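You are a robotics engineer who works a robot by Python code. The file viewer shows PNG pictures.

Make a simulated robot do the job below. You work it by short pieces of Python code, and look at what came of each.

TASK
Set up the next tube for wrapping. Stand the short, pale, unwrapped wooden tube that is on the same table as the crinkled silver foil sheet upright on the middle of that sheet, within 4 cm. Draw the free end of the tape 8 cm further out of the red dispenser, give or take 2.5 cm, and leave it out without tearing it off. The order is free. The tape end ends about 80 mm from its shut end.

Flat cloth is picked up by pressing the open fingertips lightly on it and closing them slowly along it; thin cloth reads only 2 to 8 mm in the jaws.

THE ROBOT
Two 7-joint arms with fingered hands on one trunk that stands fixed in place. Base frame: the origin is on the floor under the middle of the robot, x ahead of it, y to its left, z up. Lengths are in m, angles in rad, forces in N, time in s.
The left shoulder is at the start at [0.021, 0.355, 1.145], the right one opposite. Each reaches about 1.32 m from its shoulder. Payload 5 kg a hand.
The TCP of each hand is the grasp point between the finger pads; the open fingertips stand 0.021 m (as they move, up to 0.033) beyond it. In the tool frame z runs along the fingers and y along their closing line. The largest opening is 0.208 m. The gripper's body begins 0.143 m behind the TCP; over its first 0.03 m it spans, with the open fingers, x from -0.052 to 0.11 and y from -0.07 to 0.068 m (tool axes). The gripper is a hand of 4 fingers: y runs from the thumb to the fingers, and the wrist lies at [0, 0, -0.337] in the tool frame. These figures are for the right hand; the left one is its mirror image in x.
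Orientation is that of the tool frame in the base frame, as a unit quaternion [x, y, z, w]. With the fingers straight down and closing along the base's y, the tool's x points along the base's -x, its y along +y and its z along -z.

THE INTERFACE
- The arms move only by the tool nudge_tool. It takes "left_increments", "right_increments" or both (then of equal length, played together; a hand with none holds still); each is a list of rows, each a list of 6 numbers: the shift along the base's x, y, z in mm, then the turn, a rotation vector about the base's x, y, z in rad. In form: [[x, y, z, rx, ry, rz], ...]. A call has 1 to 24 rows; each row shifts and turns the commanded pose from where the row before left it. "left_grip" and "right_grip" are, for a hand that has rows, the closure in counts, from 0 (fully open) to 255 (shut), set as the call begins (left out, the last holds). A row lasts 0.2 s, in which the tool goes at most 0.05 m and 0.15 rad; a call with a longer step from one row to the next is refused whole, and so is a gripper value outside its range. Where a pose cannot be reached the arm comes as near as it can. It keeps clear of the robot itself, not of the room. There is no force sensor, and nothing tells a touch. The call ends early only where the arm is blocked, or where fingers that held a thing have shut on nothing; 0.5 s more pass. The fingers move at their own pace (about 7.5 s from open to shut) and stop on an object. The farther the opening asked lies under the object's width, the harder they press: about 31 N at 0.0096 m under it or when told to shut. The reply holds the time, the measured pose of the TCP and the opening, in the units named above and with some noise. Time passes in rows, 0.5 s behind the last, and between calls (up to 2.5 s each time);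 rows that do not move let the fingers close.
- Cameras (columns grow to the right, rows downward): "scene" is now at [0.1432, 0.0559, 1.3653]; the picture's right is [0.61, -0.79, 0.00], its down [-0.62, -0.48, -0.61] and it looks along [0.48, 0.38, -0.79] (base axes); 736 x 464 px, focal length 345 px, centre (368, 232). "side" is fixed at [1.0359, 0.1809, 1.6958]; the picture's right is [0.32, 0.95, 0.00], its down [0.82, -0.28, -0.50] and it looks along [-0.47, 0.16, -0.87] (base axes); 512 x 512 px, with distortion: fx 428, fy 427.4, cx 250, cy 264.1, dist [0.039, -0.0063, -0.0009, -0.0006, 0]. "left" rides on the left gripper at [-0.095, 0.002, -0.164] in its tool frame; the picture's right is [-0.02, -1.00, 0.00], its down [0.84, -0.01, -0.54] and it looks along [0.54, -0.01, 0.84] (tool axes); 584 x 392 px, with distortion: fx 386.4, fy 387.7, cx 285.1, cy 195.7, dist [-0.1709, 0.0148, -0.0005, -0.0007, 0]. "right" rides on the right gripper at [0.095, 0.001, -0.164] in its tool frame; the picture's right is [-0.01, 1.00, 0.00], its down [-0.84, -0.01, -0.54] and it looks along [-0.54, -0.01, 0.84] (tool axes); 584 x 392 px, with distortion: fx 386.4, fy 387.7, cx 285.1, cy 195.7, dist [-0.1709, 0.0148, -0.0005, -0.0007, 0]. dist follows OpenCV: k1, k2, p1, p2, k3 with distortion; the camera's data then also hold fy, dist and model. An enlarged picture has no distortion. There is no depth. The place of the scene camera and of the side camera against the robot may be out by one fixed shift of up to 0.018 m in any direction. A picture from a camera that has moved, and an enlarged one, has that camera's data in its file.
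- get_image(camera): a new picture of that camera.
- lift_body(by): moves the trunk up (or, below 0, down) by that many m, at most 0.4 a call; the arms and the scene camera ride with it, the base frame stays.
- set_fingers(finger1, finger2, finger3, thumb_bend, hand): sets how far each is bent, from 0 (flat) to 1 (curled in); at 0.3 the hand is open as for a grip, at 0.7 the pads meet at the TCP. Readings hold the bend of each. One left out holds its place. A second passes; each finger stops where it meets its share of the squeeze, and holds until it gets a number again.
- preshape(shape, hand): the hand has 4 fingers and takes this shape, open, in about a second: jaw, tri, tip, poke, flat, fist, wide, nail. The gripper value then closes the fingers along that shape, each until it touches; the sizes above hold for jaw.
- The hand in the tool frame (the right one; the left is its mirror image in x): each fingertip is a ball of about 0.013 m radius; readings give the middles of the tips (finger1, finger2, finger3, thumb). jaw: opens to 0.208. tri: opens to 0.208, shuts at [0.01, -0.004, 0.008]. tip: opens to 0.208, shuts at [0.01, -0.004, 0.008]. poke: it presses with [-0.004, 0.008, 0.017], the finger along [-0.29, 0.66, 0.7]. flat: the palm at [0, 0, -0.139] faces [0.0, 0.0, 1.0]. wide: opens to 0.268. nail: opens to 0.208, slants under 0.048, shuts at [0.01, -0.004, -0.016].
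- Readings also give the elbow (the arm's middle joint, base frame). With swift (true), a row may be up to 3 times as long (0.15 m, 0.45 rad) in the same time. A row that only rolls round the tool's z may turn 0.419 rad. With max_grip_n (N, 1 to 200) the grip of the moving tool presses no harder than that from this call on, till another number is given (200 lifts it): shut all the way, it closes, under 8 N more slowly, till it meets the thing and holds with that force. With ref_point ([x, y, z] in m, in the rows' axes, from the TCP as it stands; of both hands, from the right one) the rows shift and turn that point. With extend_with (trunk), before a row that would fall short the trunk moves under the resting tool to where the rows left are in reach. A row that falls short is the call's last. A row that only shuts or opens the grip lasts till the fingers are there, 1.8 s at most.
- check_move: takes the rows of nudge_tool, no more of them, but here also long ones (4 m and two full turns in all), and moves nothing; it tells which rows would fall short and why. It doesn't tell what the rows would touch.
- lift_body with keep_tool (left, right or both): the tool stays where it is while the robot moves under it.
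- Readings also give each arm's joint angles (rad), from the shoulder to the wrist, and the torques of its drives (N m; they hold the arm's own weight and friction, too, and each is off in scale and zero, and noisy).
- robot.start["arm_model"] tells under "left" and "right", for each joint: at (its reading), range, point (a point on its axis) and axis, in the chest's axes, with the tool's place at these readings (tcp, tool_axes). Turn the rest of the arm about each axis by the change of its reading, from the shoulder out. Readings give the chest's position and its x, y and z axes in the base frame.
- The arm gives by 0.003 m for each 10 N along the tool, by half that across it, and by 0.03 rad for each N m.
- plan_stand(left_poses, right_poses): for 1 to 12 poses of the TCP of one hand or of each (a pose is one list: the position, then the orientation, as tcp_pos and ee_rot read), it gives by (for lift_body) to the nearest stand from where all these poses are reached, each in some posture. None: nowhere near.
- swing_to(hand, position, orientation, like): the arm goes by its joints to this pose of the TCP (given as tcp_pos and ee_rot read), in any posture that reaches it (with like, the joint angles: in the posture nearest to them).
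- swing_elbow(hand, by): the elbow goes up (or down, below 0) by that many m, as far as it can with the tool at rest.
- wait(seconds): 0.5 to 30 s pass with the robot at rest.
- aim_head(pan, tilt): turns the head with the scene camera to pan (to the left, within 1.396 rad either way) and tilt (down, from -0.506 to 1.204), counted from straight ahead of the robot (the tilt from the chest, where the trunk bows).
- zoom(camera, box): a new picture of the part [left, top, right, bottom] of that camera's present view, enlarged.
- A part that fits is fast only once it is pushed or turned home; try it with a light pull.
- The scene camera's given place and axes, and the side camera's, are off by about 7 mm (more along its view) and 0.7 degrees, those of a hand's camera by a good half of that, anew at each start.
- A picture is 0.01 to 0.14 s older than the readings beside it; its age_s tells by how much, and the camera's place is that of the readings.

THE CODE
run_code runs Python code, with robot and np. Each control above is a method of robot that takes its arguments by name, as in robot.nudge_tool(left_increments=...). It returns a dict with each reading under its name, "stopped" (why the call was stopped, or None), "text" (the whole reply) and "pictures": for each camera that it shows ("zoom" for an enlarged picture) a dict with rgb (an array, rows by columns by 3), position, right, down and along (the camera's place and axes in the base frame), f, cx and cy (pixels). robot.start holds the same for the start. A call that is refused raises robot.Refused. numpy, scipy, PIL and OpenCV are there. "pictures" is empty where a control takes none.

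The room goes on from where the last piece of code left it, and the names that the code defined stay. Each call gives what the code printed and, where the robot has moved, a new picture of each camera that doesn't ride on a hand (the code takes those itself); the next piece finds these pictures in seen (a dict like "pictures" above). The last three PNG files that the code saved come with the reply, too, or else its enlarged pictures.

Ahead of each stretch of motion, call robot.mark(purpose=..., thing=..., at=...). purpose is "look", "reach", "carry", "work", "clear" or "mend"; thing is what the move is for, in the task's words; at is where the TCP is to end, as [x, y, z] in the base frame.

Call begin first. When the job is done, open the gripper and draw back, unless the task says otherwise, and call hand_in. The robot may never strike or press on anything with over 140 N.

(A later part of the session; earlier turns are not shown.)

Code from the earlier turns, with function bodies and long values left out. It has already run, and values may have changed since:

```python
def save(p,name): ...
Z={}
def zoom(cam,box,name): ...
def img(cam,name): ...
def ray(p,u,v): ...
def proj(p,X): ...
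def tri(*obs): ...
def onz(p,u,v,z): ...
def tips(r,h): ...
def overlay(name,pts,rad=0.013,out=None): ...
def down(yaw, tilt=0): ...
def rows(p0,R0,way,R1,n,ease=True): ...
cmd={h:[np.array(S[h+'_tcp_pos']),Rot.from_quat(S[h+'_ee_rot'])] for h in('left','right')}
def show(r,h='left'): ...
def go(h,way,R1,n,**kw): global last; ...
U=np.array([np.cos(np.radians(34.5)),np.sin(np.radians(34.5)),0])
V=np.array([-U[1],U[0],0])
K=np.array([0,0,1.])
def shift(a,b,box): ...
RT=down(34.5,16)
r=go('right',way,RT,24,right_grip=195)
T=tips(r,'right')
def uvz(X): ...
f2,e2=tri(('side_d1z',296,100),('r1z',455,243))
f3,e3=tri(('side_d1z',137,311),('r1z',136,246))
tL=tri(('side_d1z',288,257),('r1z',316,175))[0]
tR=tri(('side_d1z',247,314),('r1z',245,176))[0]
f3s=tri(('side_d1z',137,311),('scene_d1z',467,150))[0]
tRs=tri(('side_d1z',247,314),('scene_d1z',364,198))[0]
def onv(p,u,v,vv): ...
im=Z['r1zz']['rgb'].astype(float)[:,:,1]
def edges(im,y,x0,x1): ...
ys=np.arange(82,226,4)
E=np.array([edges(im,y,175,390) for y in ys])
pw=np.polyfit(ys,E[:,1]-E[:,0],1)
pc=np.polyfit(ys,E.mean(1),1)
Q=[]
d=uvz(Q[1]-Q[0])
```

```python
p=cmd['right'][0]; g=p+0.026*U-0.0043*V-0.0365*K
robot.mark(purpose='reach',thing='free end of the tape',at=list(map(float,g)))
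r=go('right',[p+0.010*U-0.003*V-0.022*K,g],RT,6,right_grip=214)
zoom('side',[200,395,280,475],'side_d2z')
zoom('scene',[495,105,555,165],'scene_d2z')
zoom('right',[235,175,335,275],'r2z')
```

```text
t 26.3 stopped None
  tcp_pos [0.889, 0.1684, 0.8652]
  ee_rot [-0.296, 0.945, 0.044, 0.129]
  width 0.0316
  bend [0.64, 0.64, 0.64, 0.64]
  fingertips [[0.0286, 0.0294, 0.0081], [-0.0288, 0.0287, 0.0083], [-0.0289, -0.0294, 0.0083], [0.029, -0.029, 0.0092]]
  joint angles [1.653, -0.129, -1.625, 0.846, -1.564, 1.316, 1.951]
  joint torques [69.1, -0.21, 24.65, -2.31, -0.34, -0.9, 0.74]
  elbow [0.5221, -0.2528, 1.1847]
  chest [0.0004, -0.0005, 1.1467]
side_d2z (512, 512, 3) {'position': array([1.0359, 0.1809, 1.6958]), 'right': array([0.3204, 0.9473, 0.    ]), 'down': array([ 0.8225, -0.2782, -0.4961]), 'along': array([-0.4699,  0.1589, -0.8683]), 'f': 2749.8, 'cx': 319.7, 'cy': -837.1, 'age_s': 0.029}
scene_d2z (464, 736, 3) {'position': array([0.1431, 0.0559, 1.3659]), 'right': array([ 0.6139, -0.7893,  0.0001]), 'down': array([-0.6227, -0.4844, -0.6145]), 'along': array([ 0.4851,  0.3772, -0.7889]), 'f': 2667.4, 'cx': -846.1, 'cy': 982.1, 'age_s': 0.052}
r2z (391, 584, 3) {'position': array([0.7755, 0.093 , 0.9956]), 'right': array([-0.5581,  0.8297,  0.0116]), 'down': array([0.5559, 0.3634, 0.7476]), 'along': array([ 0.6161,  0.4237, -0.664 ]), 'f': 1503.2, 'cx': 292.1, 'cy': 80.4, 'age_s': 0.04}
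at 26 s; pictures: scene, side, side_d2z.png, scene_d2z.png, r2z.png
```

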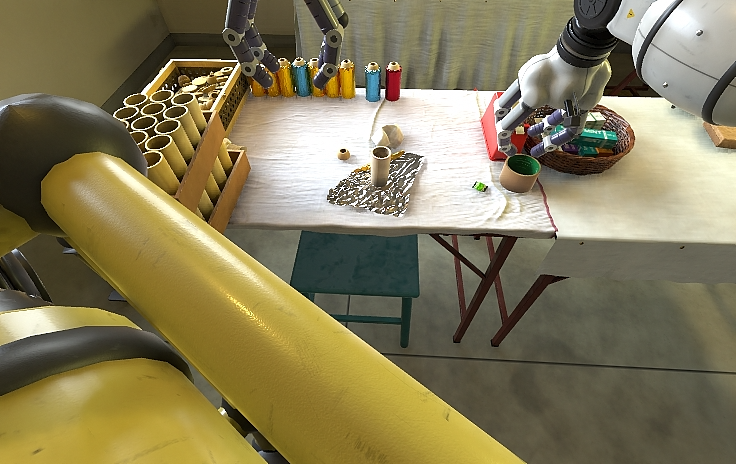

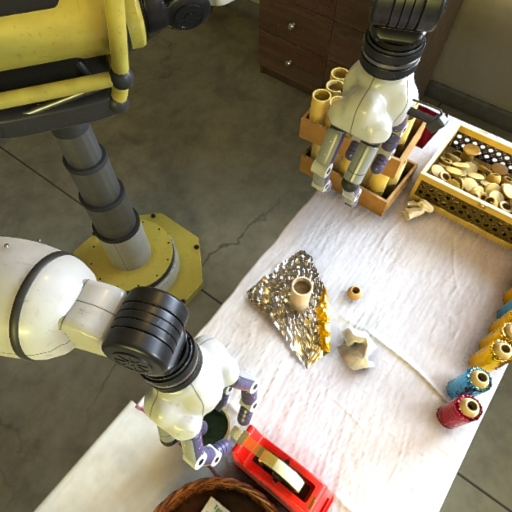

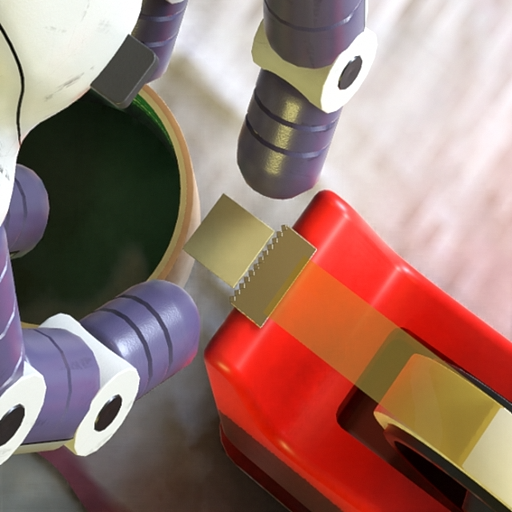

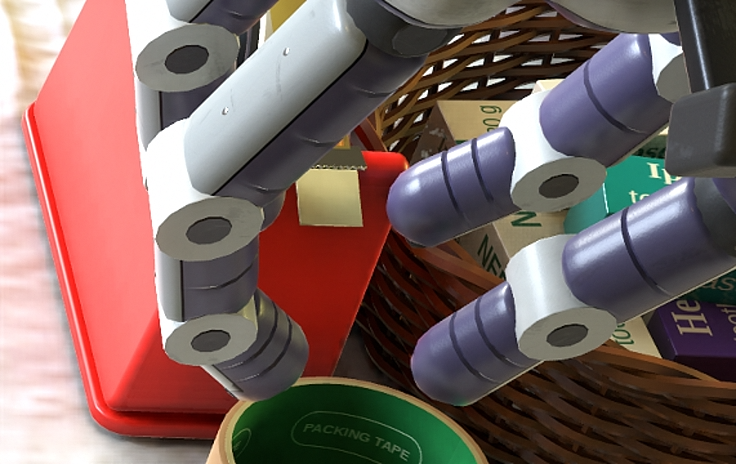

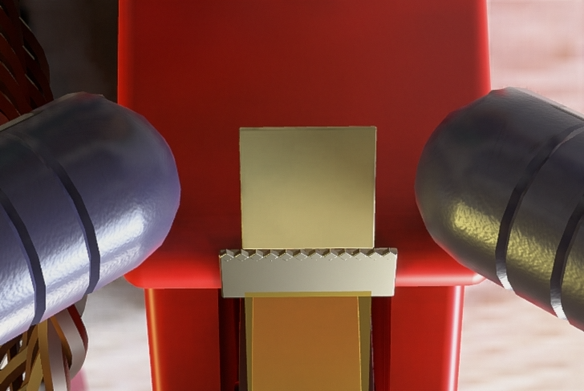

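```python
f2=tri(('side_d2z',279,158),('r2z',498,182))[0]; f3=tri(('side_d2z',160,321),('r2z',97,188))[0]
te=tri(('side_d2z',204,221),('r2z',308,129))[0]; tr=tri(('side_d2z',255.5,260),('r2z',308,248))[0]
print(uvz((f2+f3)/2),uvz(te),uvz(tr),'want',uvz(te+0.39*(tr-te)))
corr=te+0.39*(tr-te)-(f2+f3)/2; print(uvz(corr)); assert np.linalg.norm(corr)<0.005
r=go('right',[cmd['right'][0]+corr],RT,1)
r=robot.nudge_tool(right_increments=[[0]*6],right_grip=255,max_grip_n=9); show(r,'right')
g0=cmd['right'][0].copy(); m0=np.array(r['right_tcp_pos'])
zoom('side',[200,395,280,475],'side_d3z')
zoom('scene',[495,105,555,165],'scene_d3z')
zoom('right',[235,175,335,275],'r3z')
```

```text
[ 0.8602 -0.3593  0.8662] [ 0.8531 -0.358   0.8618] [ 0.872  -0.3581  0.8686] want [ 0.8605 -0.358   0.8645]
[ 0.0003  0.0013 -0.0017]
t 27.0 stopped None
  tcp_pos [0.8876, 0.17, 0.8638]
  ee_rot [-0.296, 0.945, 0.044, 0.13]
  width 0.0323
  bend [0.64, 0.64, 0.64, 0.64]
  fingertips [[0.0286, 0.0294, 0.0081], [-0.0288, 0.0287, 0.0083], [-0.0289, -0.0294, 0.0083], [0.0285, -0.0297, 0.009]]
  joint angles [1.653, -0.129, -1.627, 0.85, -1.566, 1.312, 1.957]
  joint torques [69.38, -2.05, 24.59, -1.87, -0.61, -0.74, 0.76]
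  elbow [0.5218, -0.2534, 1.1844]
  chest [0.0005, -0.0005, 1.1466]
t 28.8 stopped None
  tcp_pos [0.8877, 0.1701, 0.8636]
  ee_rot [-0.296, 0.945, 0.044, 0.13]
  width 0.0045
  bend [0.7, 0.67, 0.67, 0.7]
  fingertips [[0.0286, 0.0123, 0.0083], [-0.0291, 0.0203, 0.0082], [-0.029, -0.0212, 0.0096], [0.0292, -0.0114, 0.0081]]
  joint angles [1.651, -0.131, -1.627, 0.85, -1.566, 1.314, 1.955]
  joint torques [69.17, -1.01, 25.4, -3.63, -0.29, -1.33, 0.61]
  elbow [0.5218, -0.2534, 1.1844]
  chest [0.0005, -0.0005, 1.1466]
side_d3z (512, 512, 3) {'position': array([1.0359, 0.1809, 1.6958]), 'right': array([0.3204, 0.9473, 0.    ]), 'down': array([ 0.8225, -0.2782, -0.4961]), 'along': array([-0.4699,  0.1589, -0.8683]), 'f': 2749.8, 'cx': 319.7, 'cy': -837.1, 'age_s': 0.049}
scene_d3z (464, 736, 3) {'position': array([0.1432, 0.0559, 1.3658]), 'right': array([ 0.614 , -0.7893,  0.    ]), 'down': array([-0.6227, -0.4844, -0.6145]), 'along': array([ 0.485 ,  0.3772, -0.7889]), 'f': 2667.4, 'cx': -846.1, 'cy': 982.1, 'age_s': 0.039}
r3z (391, 584, 3) {'position': array([0.7757, 0.0947, 0.9945]), 'right': array([-0.5579,  0.8298,  0.0101]), 'down': array([0.5567, 0.3652, 0.7461]), 'along': array([ 0.6154,  0.4218, -0.6658]), 'f': 1503.2, 'cx': 292.1, 'cy': 80.4, 'age_s': 0.026}
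at 29 s; pictures: scene, side, side_d3z.png, scene_d3z.png, r3z.png
```

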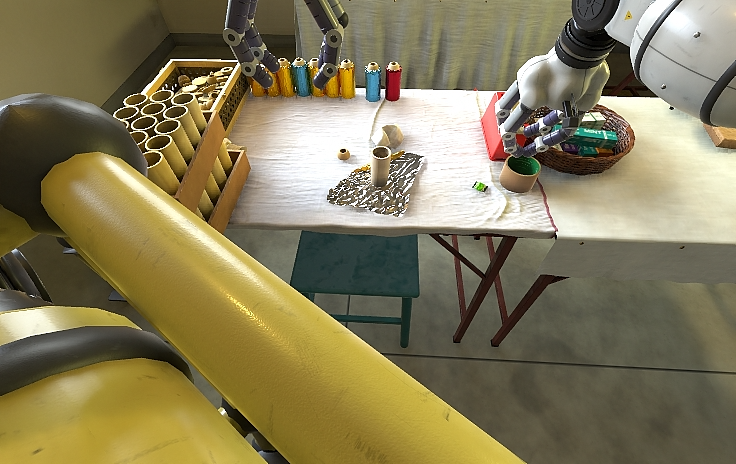

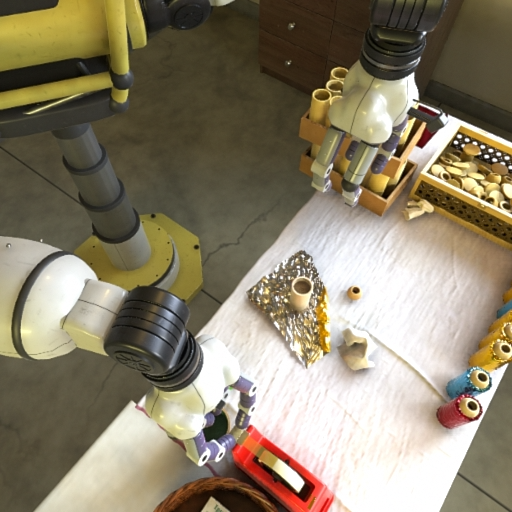

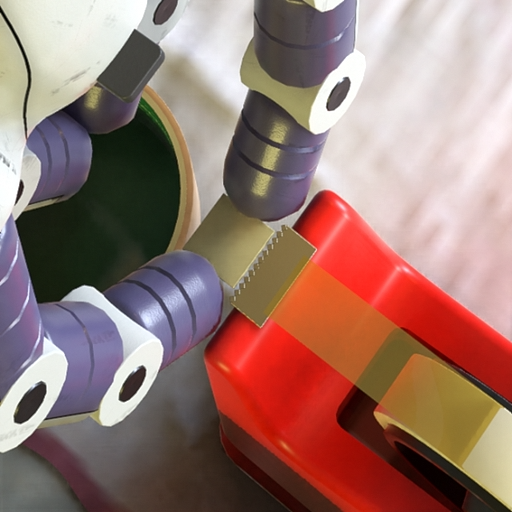

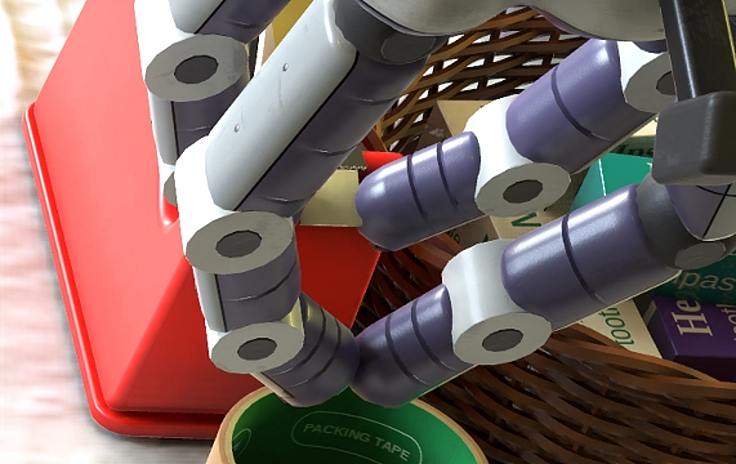

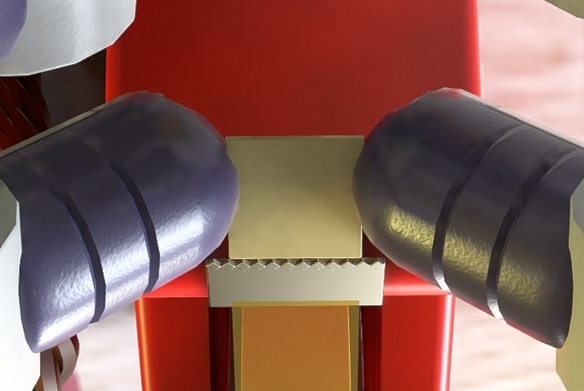

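```python
robot.mark(purpose='work',thing='free end of the tape',at=list(map(float,g0-0.08*U)))
r=go('right',[g0-0.015*U],RT,4)
print(uvz(np.array(r['right_tcp_pos'])-m0))
zoom('side',[200,395,280,475],'side_d4z')
zoom('scene',[495,105,555,165],'scene_d4z')
zoom('right',[235,175,335,275],'r4z')
```

```text
t 29.9 stopped None
  tcp_pos [0.8756, 0.1623, 0.8642]
  ee_rot [-0.294, 0.945, 0.042, 0.134]
  width 0.0051
  bend [0.7, 0.68, 0.68, 0.7]
  fingertips [[0.0288, 0.0103, 0.0085], [-0.0289, 0.0183, 0.0076], [-0.0289, -0.0192, 0.0077], [0.029, -0.0117, 0.0076]]
  joint angles [1.66, -0.084, -1.634, 0.948, -1.58, 1.306, 2.012]
  joint torques [66.92, -1.71, 26.63, -5.53, -0.41, -0.66, 0.65]
  elbow [0.5243, -0.2767, 1.1866]
  chest [0.0005, -0.0005, 1.1467]
[-0.0144  0.0004  0.0006]
side_d4z (512, 512, 3) {'position': array([1.0359, 0.1809, 1.6958]), 'right': array([0.3204, 0.9473, 0.    ]), 'down': array([ 0.8225, -0.2782, -0.4961]), 'along': array([-0.4699,  0.1589, -0.8683]), 'f': 2749.8, 'cx': 319.7, 'cy': -837.1, 'age_s': 0.029}
scene_d4z (464, 736, 3) {'position': array([0.1431, 0.0559, 1.3658]), 'right': array([ 0.614 , -0.7893,  0.    ]), 'down': array([-0.6227, -0.4844, -0.6145]), 'along': array([ 0.485 ,  0.3773, -0.7889]), 'f': 2667.4, 'cx': -846.1, 'cy': 982.1, 'age_s': 0.052}
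r4z (391, 584, 3) {'position': array([0.762 , 0.0863, 0.9945]), 'right': array([-0.558 ,  0.8298,  0.0059]), 'down': array([0.5483, 0.3632, 0.7532]), 'along': array([ 0.623 ,  0.4235, -0.6577]), 'f': 1503.2, 'cx': 292.1, 'cy': 80.4, 'age_s': 0.04}
at 30 s; pictures: scene, side, side_d4z.png, scene_d4z.png, r4z.png
```

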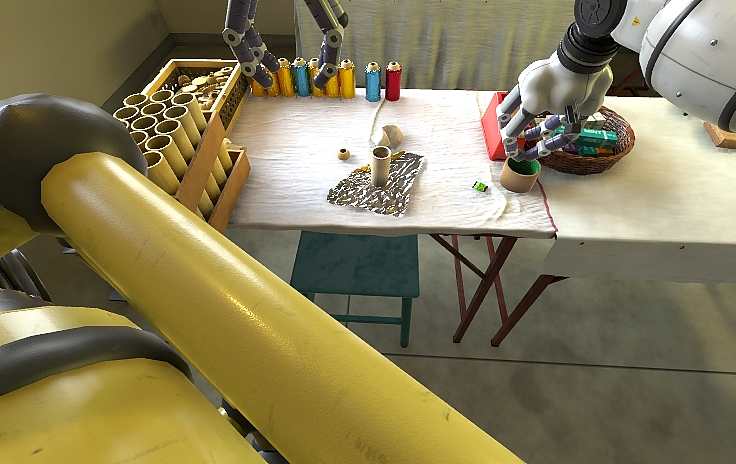

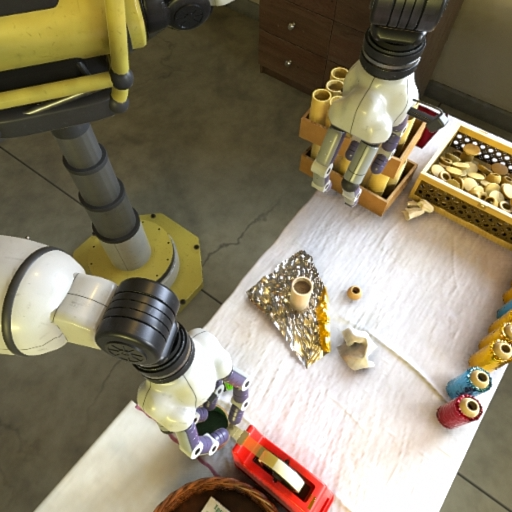

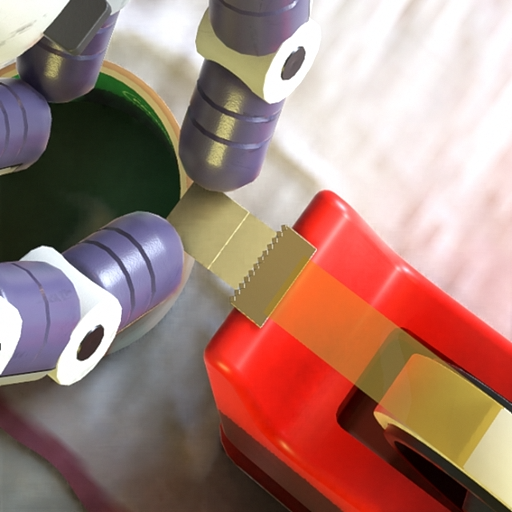

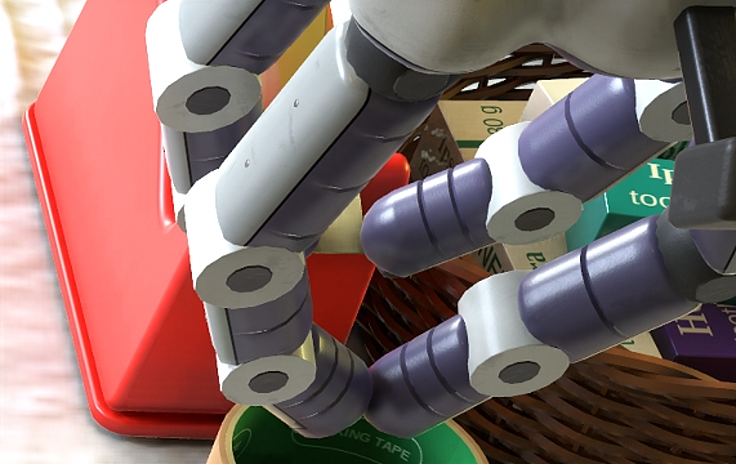

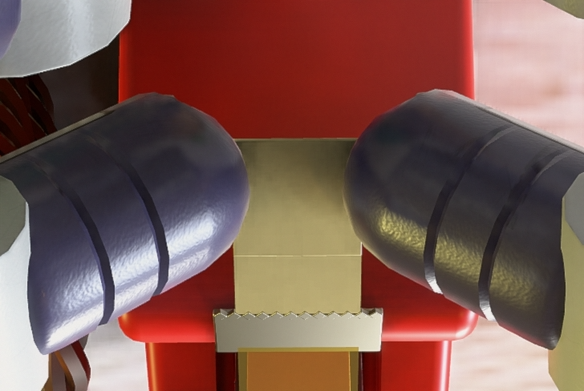

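```python
f2=tri(('side_d4z',223,149),('r4z',428,186))[0]; f3=tri(('side_d4z',142,254),('r4z',166,190))[0]
tr4=tri(('side_d4z',229.5,240),('r4z',297,255))[0]; bl=tri(('side_d4z',255.5,260),('r4z',297.5,311))[0]
print('tips',uvz((f2+f3)/2),'tab root',uvz(tr4),'blade',uvz(bl),'root before',uvz(tr))
d=uvz(tr4-bl); print(d,np.degrees(np.arctan2(-d[2],-d[0])))
te4=tr4+(te-tr); print('tab end',uvz(te4),proj('r4z',te4),proj('side_d4z',te4))
print('tips rel. end',uvz((f2+f3)/2-te4))
f2b=tri(('side_d3z',266,179),('r3z',436,183))[0]; f3b=tri(('side_d3z',183,292),('r3z',156,188))[0]
teb=tri(('side_d2z',204,221),('r3z',294,138))[0]
print('before pull, tips rel. end',uvz((f2b+f3b)/2-teb))
```

```text
tips [ 0.8456 -0.358   0.8676] tab root [ 0.8627 -0.3583  0.8672] blade [ 0.8722 -0.3584  0.8709] root before [ 0.872  -0.3581  0.8686]
[-0.0095  0.0001 -0.0037] 21.215241593878968
tab end [ 0.8438 -0.3581  0.8603] [[314.955  141.4223]] [[172.4468 209.0554]]
tips rel. end [0.0019 0.0001 0.0072]
before pull, tips rel. end [0.0074 0.0003 0.0026]
at 30 s; pictures: none, as the robot has not moved
```

```python
a=np.radians(20); D=-np.cos(a)*U-np.sin(a)*K; N=-np.sin(a)*U+np.cos(a)*K
corr=(te4-0.0095*D)-(f2+f3)/2; corr-=V*(corr@V); print(uvz(corr))
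g1=cmd['right'][0]+corr
robot.mark(purpose='mend',thing='free end of the tape',at=list(map(float,g1)))
r=robot.nudge_tool(right_increments=[[0]*6],right_grip=222)
r=go('right',[g1],RT,2)
zoom('side',[200,395,280,475],'side_d5z')
zoom('scene',[495,105,555,165],'scene_d5z')
zoom('right',[235,175,335,275],'r5z')
```

```text
[ 0.0071  0.     -0.004 ]
t 31.9 stopped None
  tcp_pos [0.8805, 0.1667, 0.8596]
  ee_rot [-0.296, 0.945, 0.043, 0.132]
  width 0.0253
  bend [0.65, 0.65, 0.65, 0.65]
  fingertips [[0.0292, 0.0256, 0.008], [-0.0289, 0.0254, 0.008], [-0.0291, -0.0253, 0.0087], [0.0292, -0.0255, 0.0085]]
  joint angles [1.651, -0.106, -1.634, 0.901, -1.574, 1.307, 1.986]
  joint torques [67.97, -0.7, 27.25, -4.0, -0.65, -0.91, 0.77]
  elbow [0.523, -0.2624, 1.1822]
  chest [0.0005, -0.0006, 1.1466]
side_d5z (512, 512, 3) {'position': array([1.0359, 0.1809, 1.6958]), 'right': array([0.3204, 0.9473, 0.    ]), 'down': array([ 0.8225, -0.2782, -0.4961]), 'along': array([-0.4699,  0.1589, -0.8683]), 'f': 2749.8, 'cx': 319.7, 'cy': -837.1, 'age_s': 0.047}
scene_d5z (464, 736, 3) {'position': array([0.1432, 0.0558, 1.3658]), 'right': array([ 0.614 , -0.7893,  0.    ]), 'down': array([-0.6227, -0.4844, -0.6145]), 'along': array([ 0.485 ,  0.3773, -0.7889]), 'f': 2667.4, 'cx': -846.1, 'cy': 982.1, 'age_s': 0.037}
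r5z (391, 584, 3) {'position': array([0.7667, 0.0904, 0.9906]), 'right': array([-0.5573,  0.8303,  0.0076]), 'down': array([0.5531, 0.3643, 0.7492]), 'along': array([ 0.6192,  0.4218, -0.6623]), 'f': 1503.2, 'cx': 292.1, 'cy': 80.4, 'age_s': 0.025}
at 32 s; pictures: scene, side, side_d5z.png, scene_d5z.png, r5z.png
```

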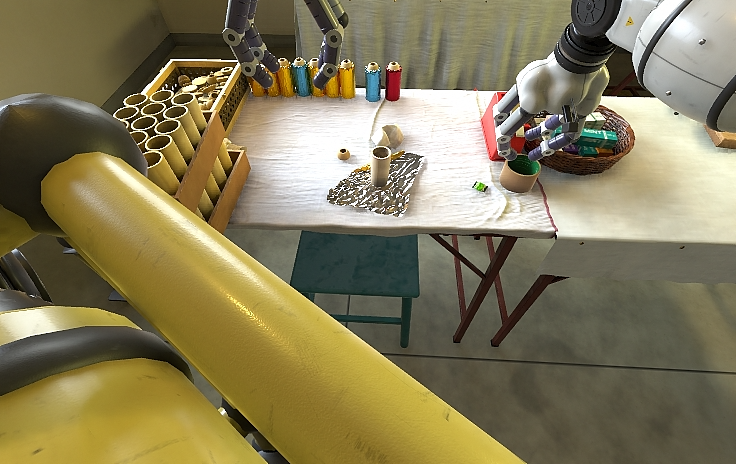

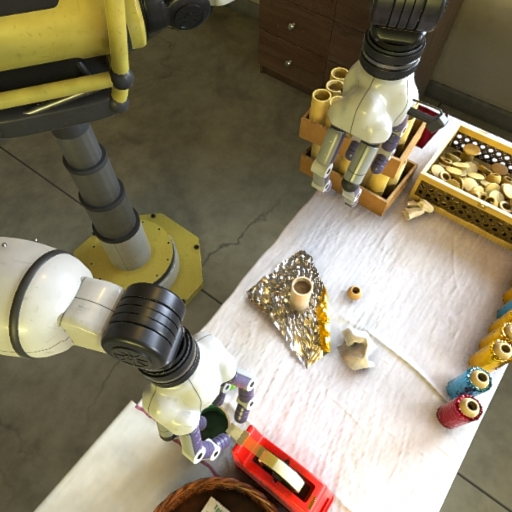

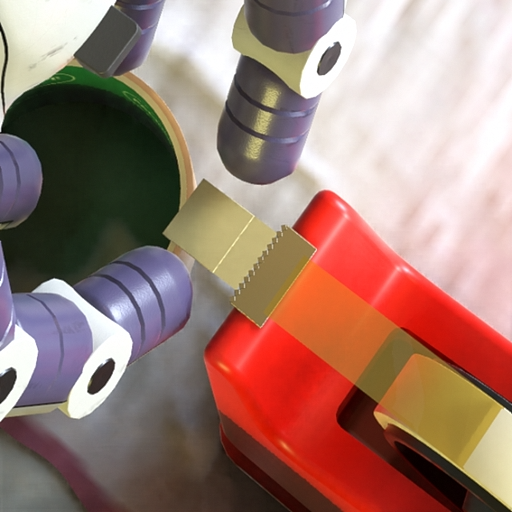

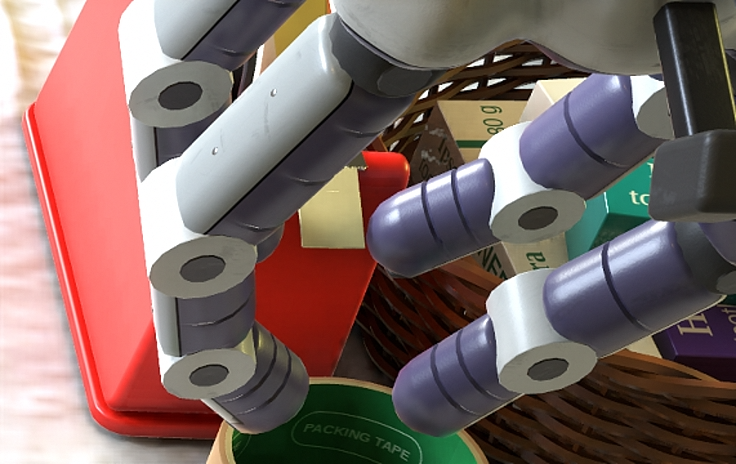

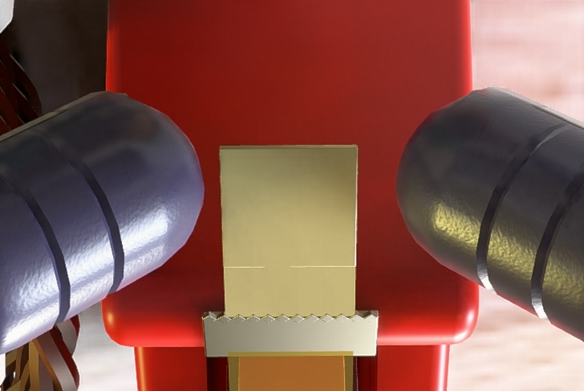

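```python
def tf(X): return np.array([-X@D,X@V,X@N])*1000
f2=tri(('side_d5z',259,143),('r5z',479,181))[0]; f3=tri(('side_d5z',151,287),('r5z',122,188))[0]
te5=tri(('side_d5z',183.5,206),('r5z',288.5,147))[0]; bl5=tri(('side_d5z',255.5,260),('r5z',290,313))[0]
rel=tf((f2+f3)/2-te5); print('tips in tab frame mm',rel,'blade',tf(bl5-te5))
print('roll top',uvz(tri(('side_disp',94,223),('r1',255,79))[0]))
```

```text
tips in tab frame mm [ 6.7483  1.8543 -0.8793] blade [28.3308 -0.1629  0.3498]
roll top [ 0.8064 -0.3744  0.8041]
at 32 s; pictures: none, as the robot has not moved
```

```python
g2=cmd['right'][0]-0.002*D-0.0015*V+0.0005*N
d=(g2-cmd['right'][0])*1000
r=robot.nudge_tool(right_increments=[[*map(float,d),0,0,0]]+[[0]*6]*6,right_grip=255,max_grip_n=9); cmd['right'][0]=g2; show(r,'right')
zoom('right',[235,175,335,275],'r6z')
robot.mark(purpose='work',thing='free end of the tape',at=list(map(float,g2+0.072*D)))
r=go('right',[g2+0.027*D],RT,6)
zoom('side',[190,385,280,475],'side_d7z')
zoom('right',[225,175,345,295],'r7z')
```

```text
t 33.4 stopped None
  tcp_pos [0.8827, 0.1652, 0.8609]
  ee_rot [-0.295, 0.945, 0.043, 0.132]
  width 0.0012
  bend [0.7, 0.67, 0.67, 0.7]
  fingertips [[0.0289, 0.0127, 0.0087], [-0.0293, 0.0217, 0.0092], [-0.0293, -0.0182, 0.0089], [0.0286, -0.0101, 0.0091]]
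  joint angles [1.653, -0.108, -1.632, 0.895, -1.574, 1.307, 1.981]
  joint torques [69.29, -1.24, 26.28, -2.64, -0.4, -0.8, 0.44]
  elbow [0.523, -0.2624, 1.1822]
  chest [0.0005, -0.0005, 1.1466]
r6z (391, 584, 3) {'position': array([0.7696, 0.0891, 0.9907]), 'right': array([-0.5578,  0.8299,  0.0077]), 'down': array([0.5525, 0.3644, 0.7497]), 'along': array([ 0.6194,  0.4223, -0.6617]), 'f': 1503.2, 'cx': 292.1, 'cy': 80.4, 'age_s': 0.034}
t 35.1 stopped None
  tcp_pos [0.8636, 0.1527, 0.8516]
  ee_rot [-0.296, 0.945, 0.043, 0.133]
  width 0.0021
  bend [0.7, 0.67, 0.68, 0.7]
  fingertips [[0.0284, 0.0135, 0.0077], [-0.0293, 0.0217, 0.0092], [-0.0291, -0.0191, 0.008], [0.0285, -0.0087, 0.008]]
  joint angles [1.651, -0.044, -1.644, 1.03, -1.592, 1.293, 2.053]
  joint torques [67.04, -1.78, 26.41, -3.73, -0.65, -0.8, 0.69]
  elbow [0.5285, -0.2969, 1.1809]
  chest [0.0006, -0.0004, 1.1467]
side_d7z (512, 512, 3) {'position': array([1.0359, 0.1809, 1.6958]), 'right': array([0.3204, 0.9473, 0.    ]), 'down': array([ 0.8225, -0.2782, -0.4961]), 'along': array([-0.4699,  0.1589, -0.8683]), 'f': 2444.0, 'cx': 341.1, 'cy': -687.1, 'age_s': 0.049}
r7z (391, 584, 3) {'position': array([0.7488, 0.0753, 0.9818]), 'right': array([-0.5574,  0.8302,  0.0067]), 'down': array([0.5519, 0.3646, 0.75  ]), 'along': array([ 0.6203,  0.4218, -0.6613]), 'f': 1246.7, 'cx': 292.2, 'cy': 66.7, 'age_s': 0.026}
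at 35 s; pictures: scene, side, r6z.png, side_d7z.png, r7z.png
```

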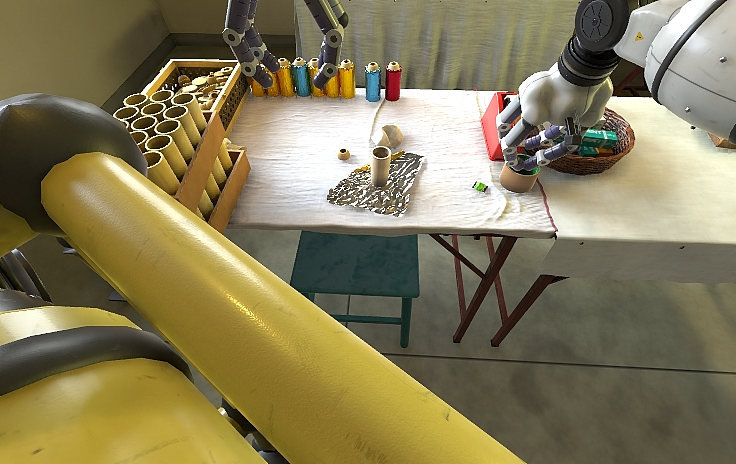

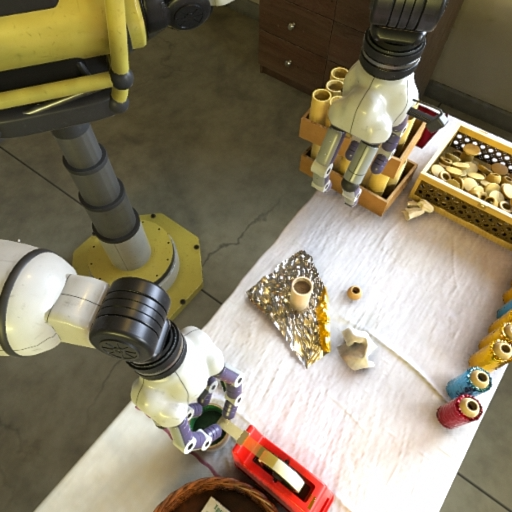

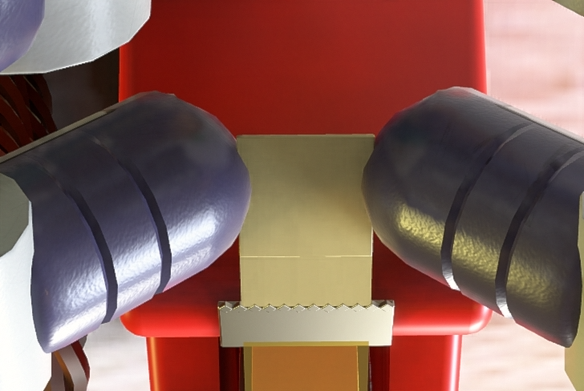

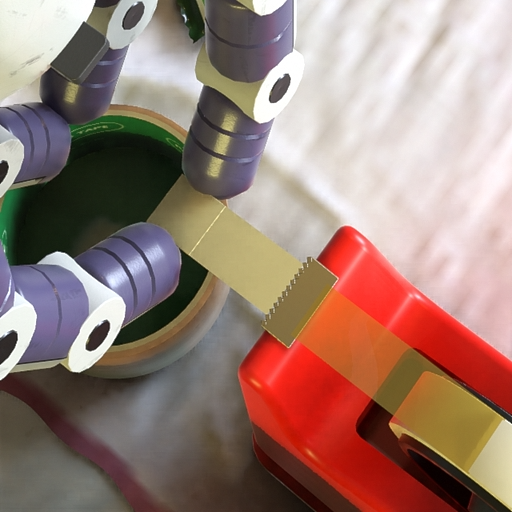

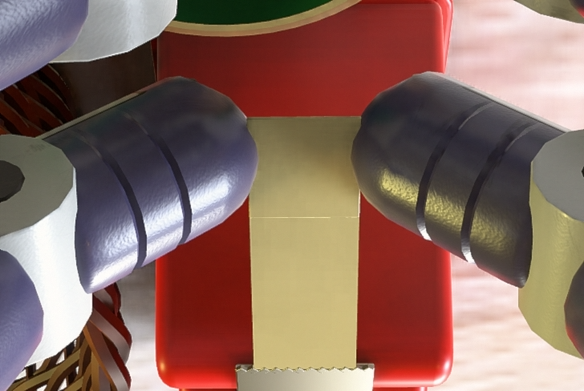

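```python
tr7=tri(('side_d7z',208,230.5),('r7z',304.5,217))[0]; bl7=tri(('side_d7z',284,288),('r7z',305,367))[0]
f2=tri(('side_d7z',219,162),('r7z',419,151))[0]; f3=tri(('side_d7z',145,259),('r7z',190,156))[0]
print(tf(bl7-tr7),tf((f2+f3)/2-tr7))
out=tf(bl7-tr7)[0]/1000; rest=0.080-out; print(out,rest); assert 0.04<rest<0.052
r=go('right',[cmd['right'][0]+rest*D+0.0007*V],RT,9)
zoom('side',[175,370,285,480],'side_d8z')
zoom('right',[195,175,375,355],'r8z')
zoom('scene',[475,110,565,200],'scene_d8z')
```

```text
[33.8922 -0.2371  0.4496] [-12.506    0.3303  -0.9121]
0.033892218071412725 0.04610778192858728
t 37.5 stopped None
  tcp_pos [0.8249, 0.1274, 0.834]
  ee_rot [-0.296, 0.945, 0.043, 0.133]
  width 0.0036
  bend [0.7, 0.67, 0.67, 0.7]
  fingertips [[0.0284, 0.0135, 0.0077], [-0.0293, 0.0212, 0.0082], [-0.0295, -0.0201, 0.0084], [0.0291, -0.0098, 0.0078]]
  joint angles [1.649, 0.049, -1.662, 1.22, -1.621, 1.278, 2.157]
  joint torques [65.35, -1.29, 30.27, -4.55, -0.3, -0.73, 0.7]
  elbow [0.5334, -0.342, 1.1798]
  chest [0.0006, -0.0005, 1.1466]
side_d8z (512, 512, 3) {'position': array([1.0359, 0.1809, 1.6958]), 'right': array([0.3204, 0.9473, 0.    ]), 'down': array([ 0.8225, -0.2782, -0.4961]), 'along': array([-0.4699,  0.1589, -0.8683]), 'f': 1997.8, 'cx': 348.6, 'cy': -491.5, 'age_s': 0.019}
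r8z (391, 584, 3) {'position': array([0.7137, 0.0519, 0.9649]), 'right': array([-0.5573,  0.8303,  0.0064]), 'down': array([0.5524, 0.365 , 0.7494]), 'along': array([ 0.6198,  0.4213, -0.662 ]), 'f': 811.2, 'cx': 291.9, 'cy': 43.6, 'age_s': 0.043}
scene_d8z (464, 736, 3) {'position': array([0.1432, 0.0559, 1.3658]), 'right': array([ 0.614 , -0.7893,  0.    ]), 'down': array([-0.6228, -0.4844, -0.6144]), 'along': array([ 0.485 ,  0.3772, -0.789 ]), 'f': 1778.3, 'cx': -415.6, 'cy': 629.0, 'age_s': 0.022}
at 38 s; pictures: scene, side, side_d8z.png, r8z.png, scene_d8z.png
```

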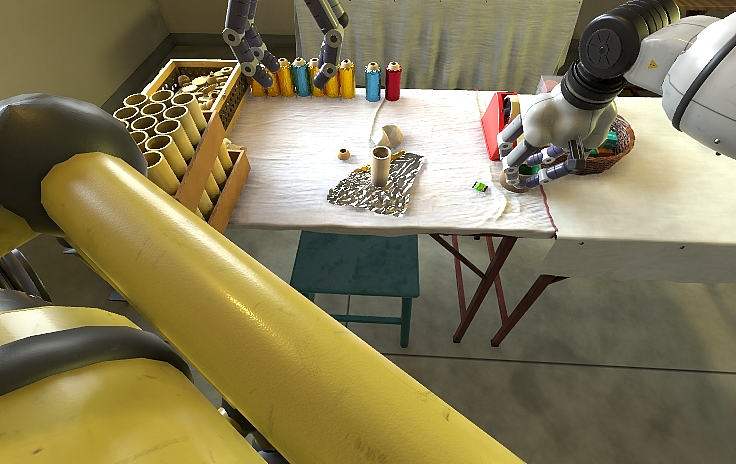

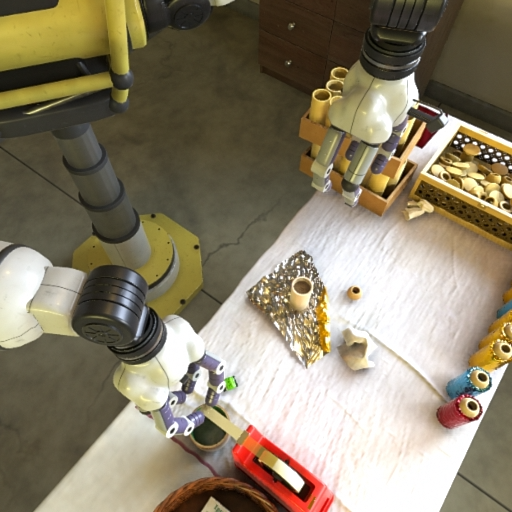

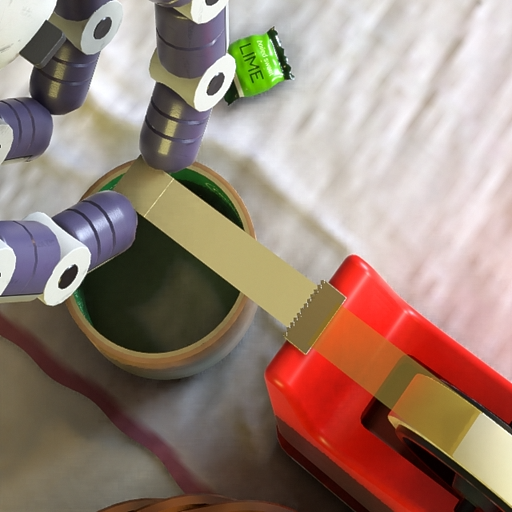

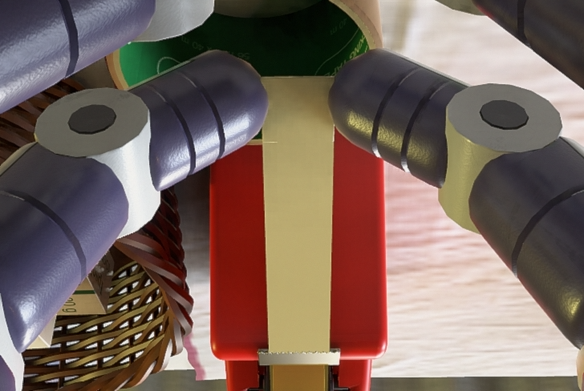

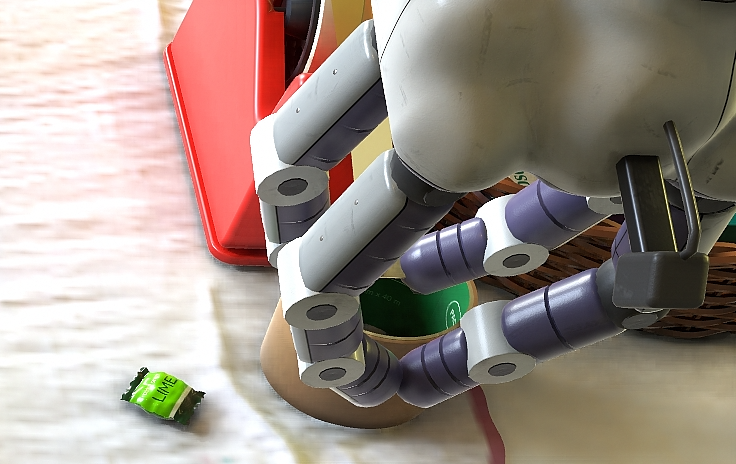

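```python
tr8=tri(('side_d8z',158,197.5),('r8z',298,142))[0]; bl8=tri(('side_d8z',302,305),('r8z',299,351))[0]
L=tf(bl8-tr8); print(L); assert 72<L[0]<88
p=cmd['right'][0]; end=np.array([0.70,0.0,1.03])
way=[p+0.05*K-0.02*U,end]
print(robot.check_move(right_increments=rows(p,RT,way,RT,12))['text'])
robot.mark(purpose='clear',thing='free end of the tape',at=list(map(float,end)))
r=robot.nudge_tool(right_increments=[[0]*6],right_grip=200); show(r,'right'); assert r['right_width']>0.035
r=go('right',way,RT,12,right_grip=150)
zoom('side',[175,370,285,480],'side_d9z')
zoom('scene',[475,110,565,200],'scene_d9z')
zoom('side',[235,235,385,385],'side_f9')
```

```text
[80.106  -0.2556 -0.3973]
every row is in reach
right fingertips at the last pose, as now bent (base frame): [[0.671, -0.005, 1.016], [0.713, 0.033, 1.032], [0.736, -0.001, 1.032], [0.684, -0.024, 1.016]]
t 38.8 stopped None
  tcp_pos [0.8247, 0.1272, 0.8343]
  ee_rot [-0.296, 0.945, 0.043, 0.132]
  width 0.0454
  bend [0.61, 0.61, 0.61, 0.61]
  fingertips [[0.0293, 0.0356, 0.0089], [-0.029, 0.0355, 0.0073], [-0.0289, -0.035, 0.0077], [0.0276, -0.0363, 0.0081]]
  joint angles [1.649, 0.047, -1.662, 1.218, -1.62, 1.279, 2.155]
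  joint torques [66.43, -1.96, 29.72, -4.46, -0.29, -0.9, 0.63]
  elbow [0.5334, -0.342, 1.1798]
  chest [0.0005, -0.0005, 1.1466]
t 41.7 stopped None
  tcp_pos [0.7002, -0.0002, 1.0311]
  ee_rot [-0.296, 0.945, 0.044, 0.135]
  width 0.0849
  bend [0.54, 0.54, 0.54, 0.54]
  fingertips [[0.0298, 0.0571, 0.0093], [-0.0295, 0.0547, 0.008], [-0.0295, -0.0553, 0.0075], [0.0292, -0.0543, 0.0088]]
  joint angles [1.878, 0.365, -1.531, 1.696, -1.459, 1.47, 2.318]
  joint torques [57.07, -1.64, 32.03, -9.32, -0.97, -0.55, 0.79]
  elbow [0.4885, -0.5029, 1.2918]
  chest [0.0008, -0.0004, 1.146]
side_d9z (512, 512, 3) {'position': array([1.0359, 0.1809, 1.6958]), 'right': array([0.3204, 0.9473, 0.    ]), 'down': array([ 0.8225, -0.2782, -0.4961]), 'along': array([-0.4699,  0.1589, -0.8683]), 'f': 1997.8, 'cx': 348.6, 'cy': -491.5, 'age_s': 0.022}
scene_d9z (464, 736, 3) {'position': array([0.1435, 0.056 , 1.3651]), 'right': array([ 0.614 , -0.7893,  0.    ]), 'down': array([-0.6228, -0.4845, -0.6143]), 'along': array([ 0.4848,  0.3772, -0.7891]), 'f': 1778.3, 'cx': -415.6, 'cy': 629.0, 'age_s': 0.045}
side_f9 (512, 512, 3) {'position': array([1.0359, 0.1809, 1.6958]), 'right': array([0.3204, 0.9473, 0.    ]), 'down': array([ 0.8225, -0.2782, -0.4961]), 'along': array([-0.4699,  0.1589, -0.8683]), 'f': 1461.9, 'cx': 51.7, 'cy': 99.3, 'age_s': 0.022}
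at 42 s; pictures: scene, side, side_d9z.png, scene_d9z.png, side_f9.png
```

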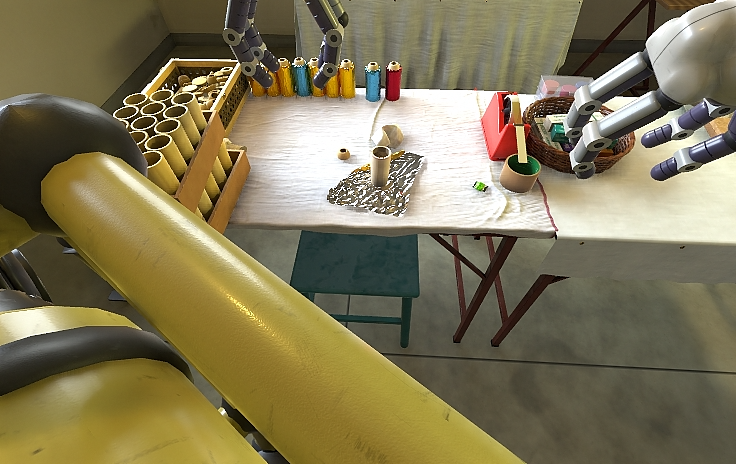

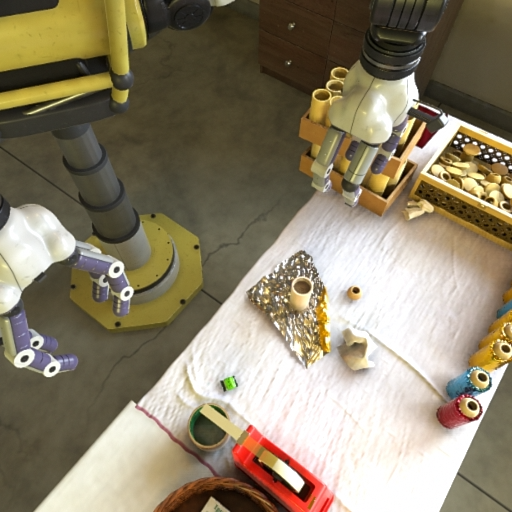

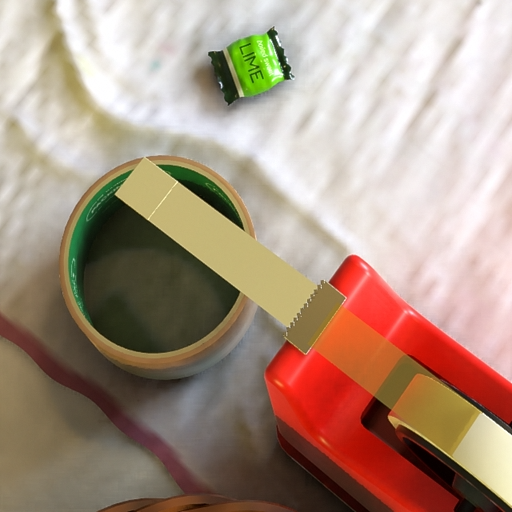

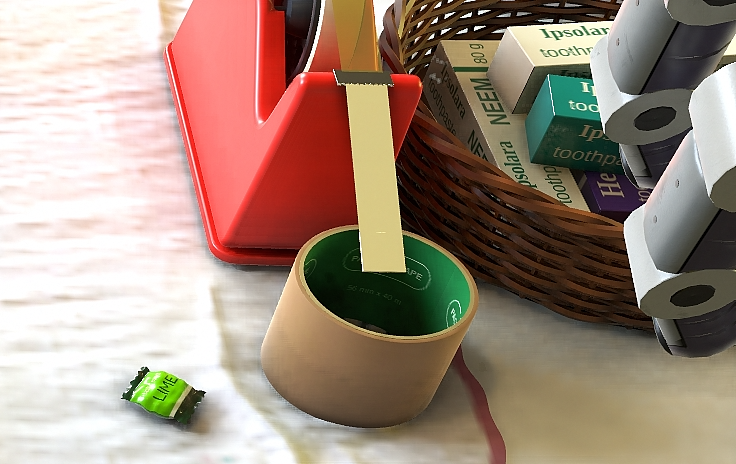

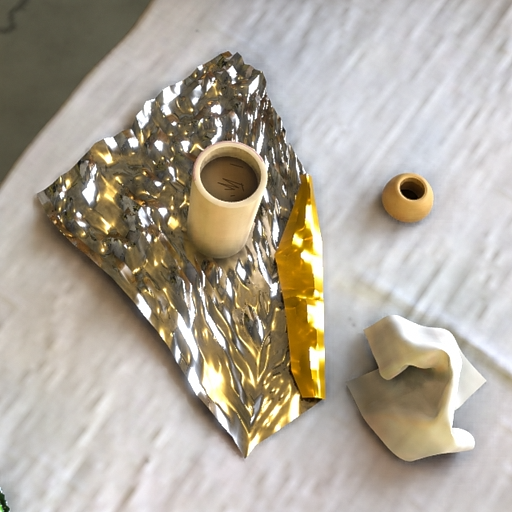

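```python
robot.wait(seconds=3)
zoom('side',[175,370,285,480],'side_d10z')
print('tab shift px',shift('side_d9z','side_d10z',(120,160,185,225)), np.abs(Z['side_d9z']['rgb'].astype(float)-Z['side_d10z']['rgb'])[150:230,110:190].max())
e9=tri(('side_d9z',130.5,175),('scene_d9z',384,271))[0]; e0=tri(('side_d1z',267.5,285.5),('scene_d1z',341,197.5))[0]
print('tape drawn mm',1000*np.linalg.norm(e9-e0))
tt=tri(('side_f9',230,175),('scene_f3',389,152))[0]; print('tube top',tt,'off middle mm',1000*np.linalg.norm(tt[:2]-[0.663,0.420]))
```

```text
side_d10z (512, 512, 3) {'position': array([1.0359, 0.1809, 1.6958]), 'right': array([0.3204, 0.9473, 0.    ]), 'down': array([ 0.8225, -0.2782, -0.4961]), 'along': array([-0.4699,  0.1589, -0.8683]), 'f': 1997.8, 'cx': 348.6, 'cy': -491.5, 'age_s': 0.047}
tab shift px ((-0.007725223589936547, 0.04696177067664564), 1.0094546718913833) 7.0
tape drawn mm 76.93410903104787
tube top [0.6668 0.4269 0.8442] off middle mm 7.873211407833621
at 45 s; pictures: scene, side, side_d10z.png
```

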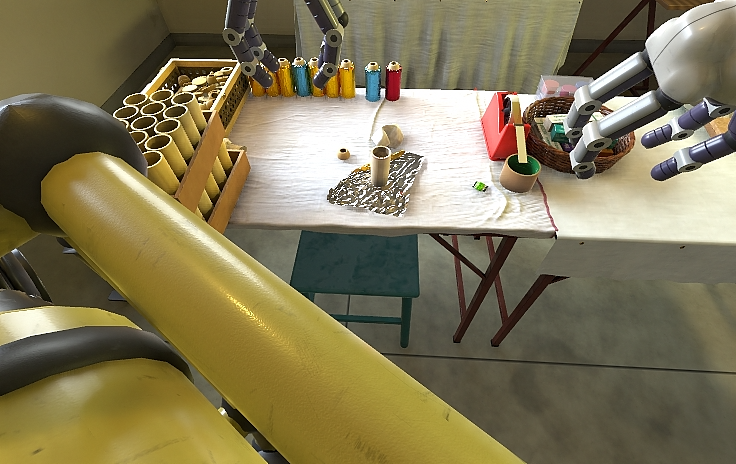

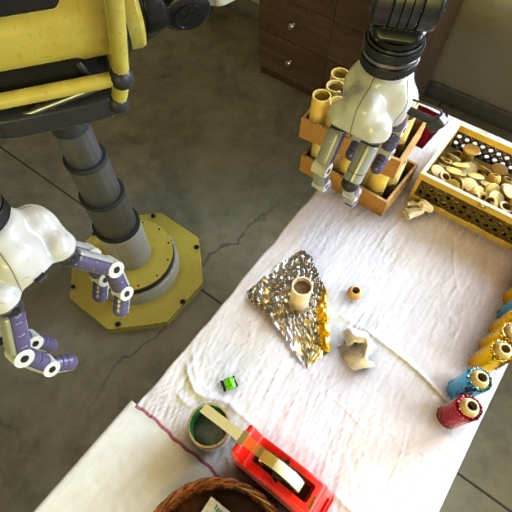

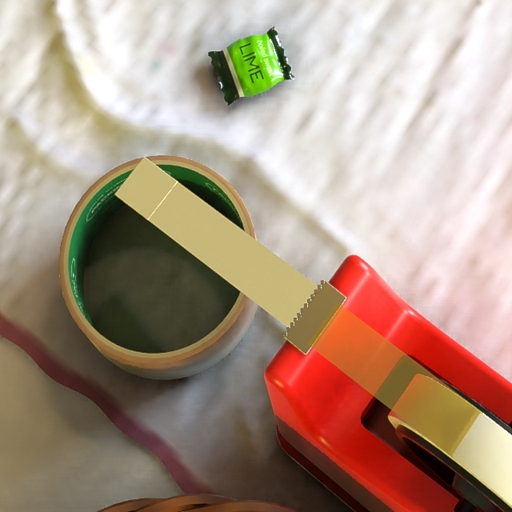

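Request:
hand_in()

```text
Handed in.
```

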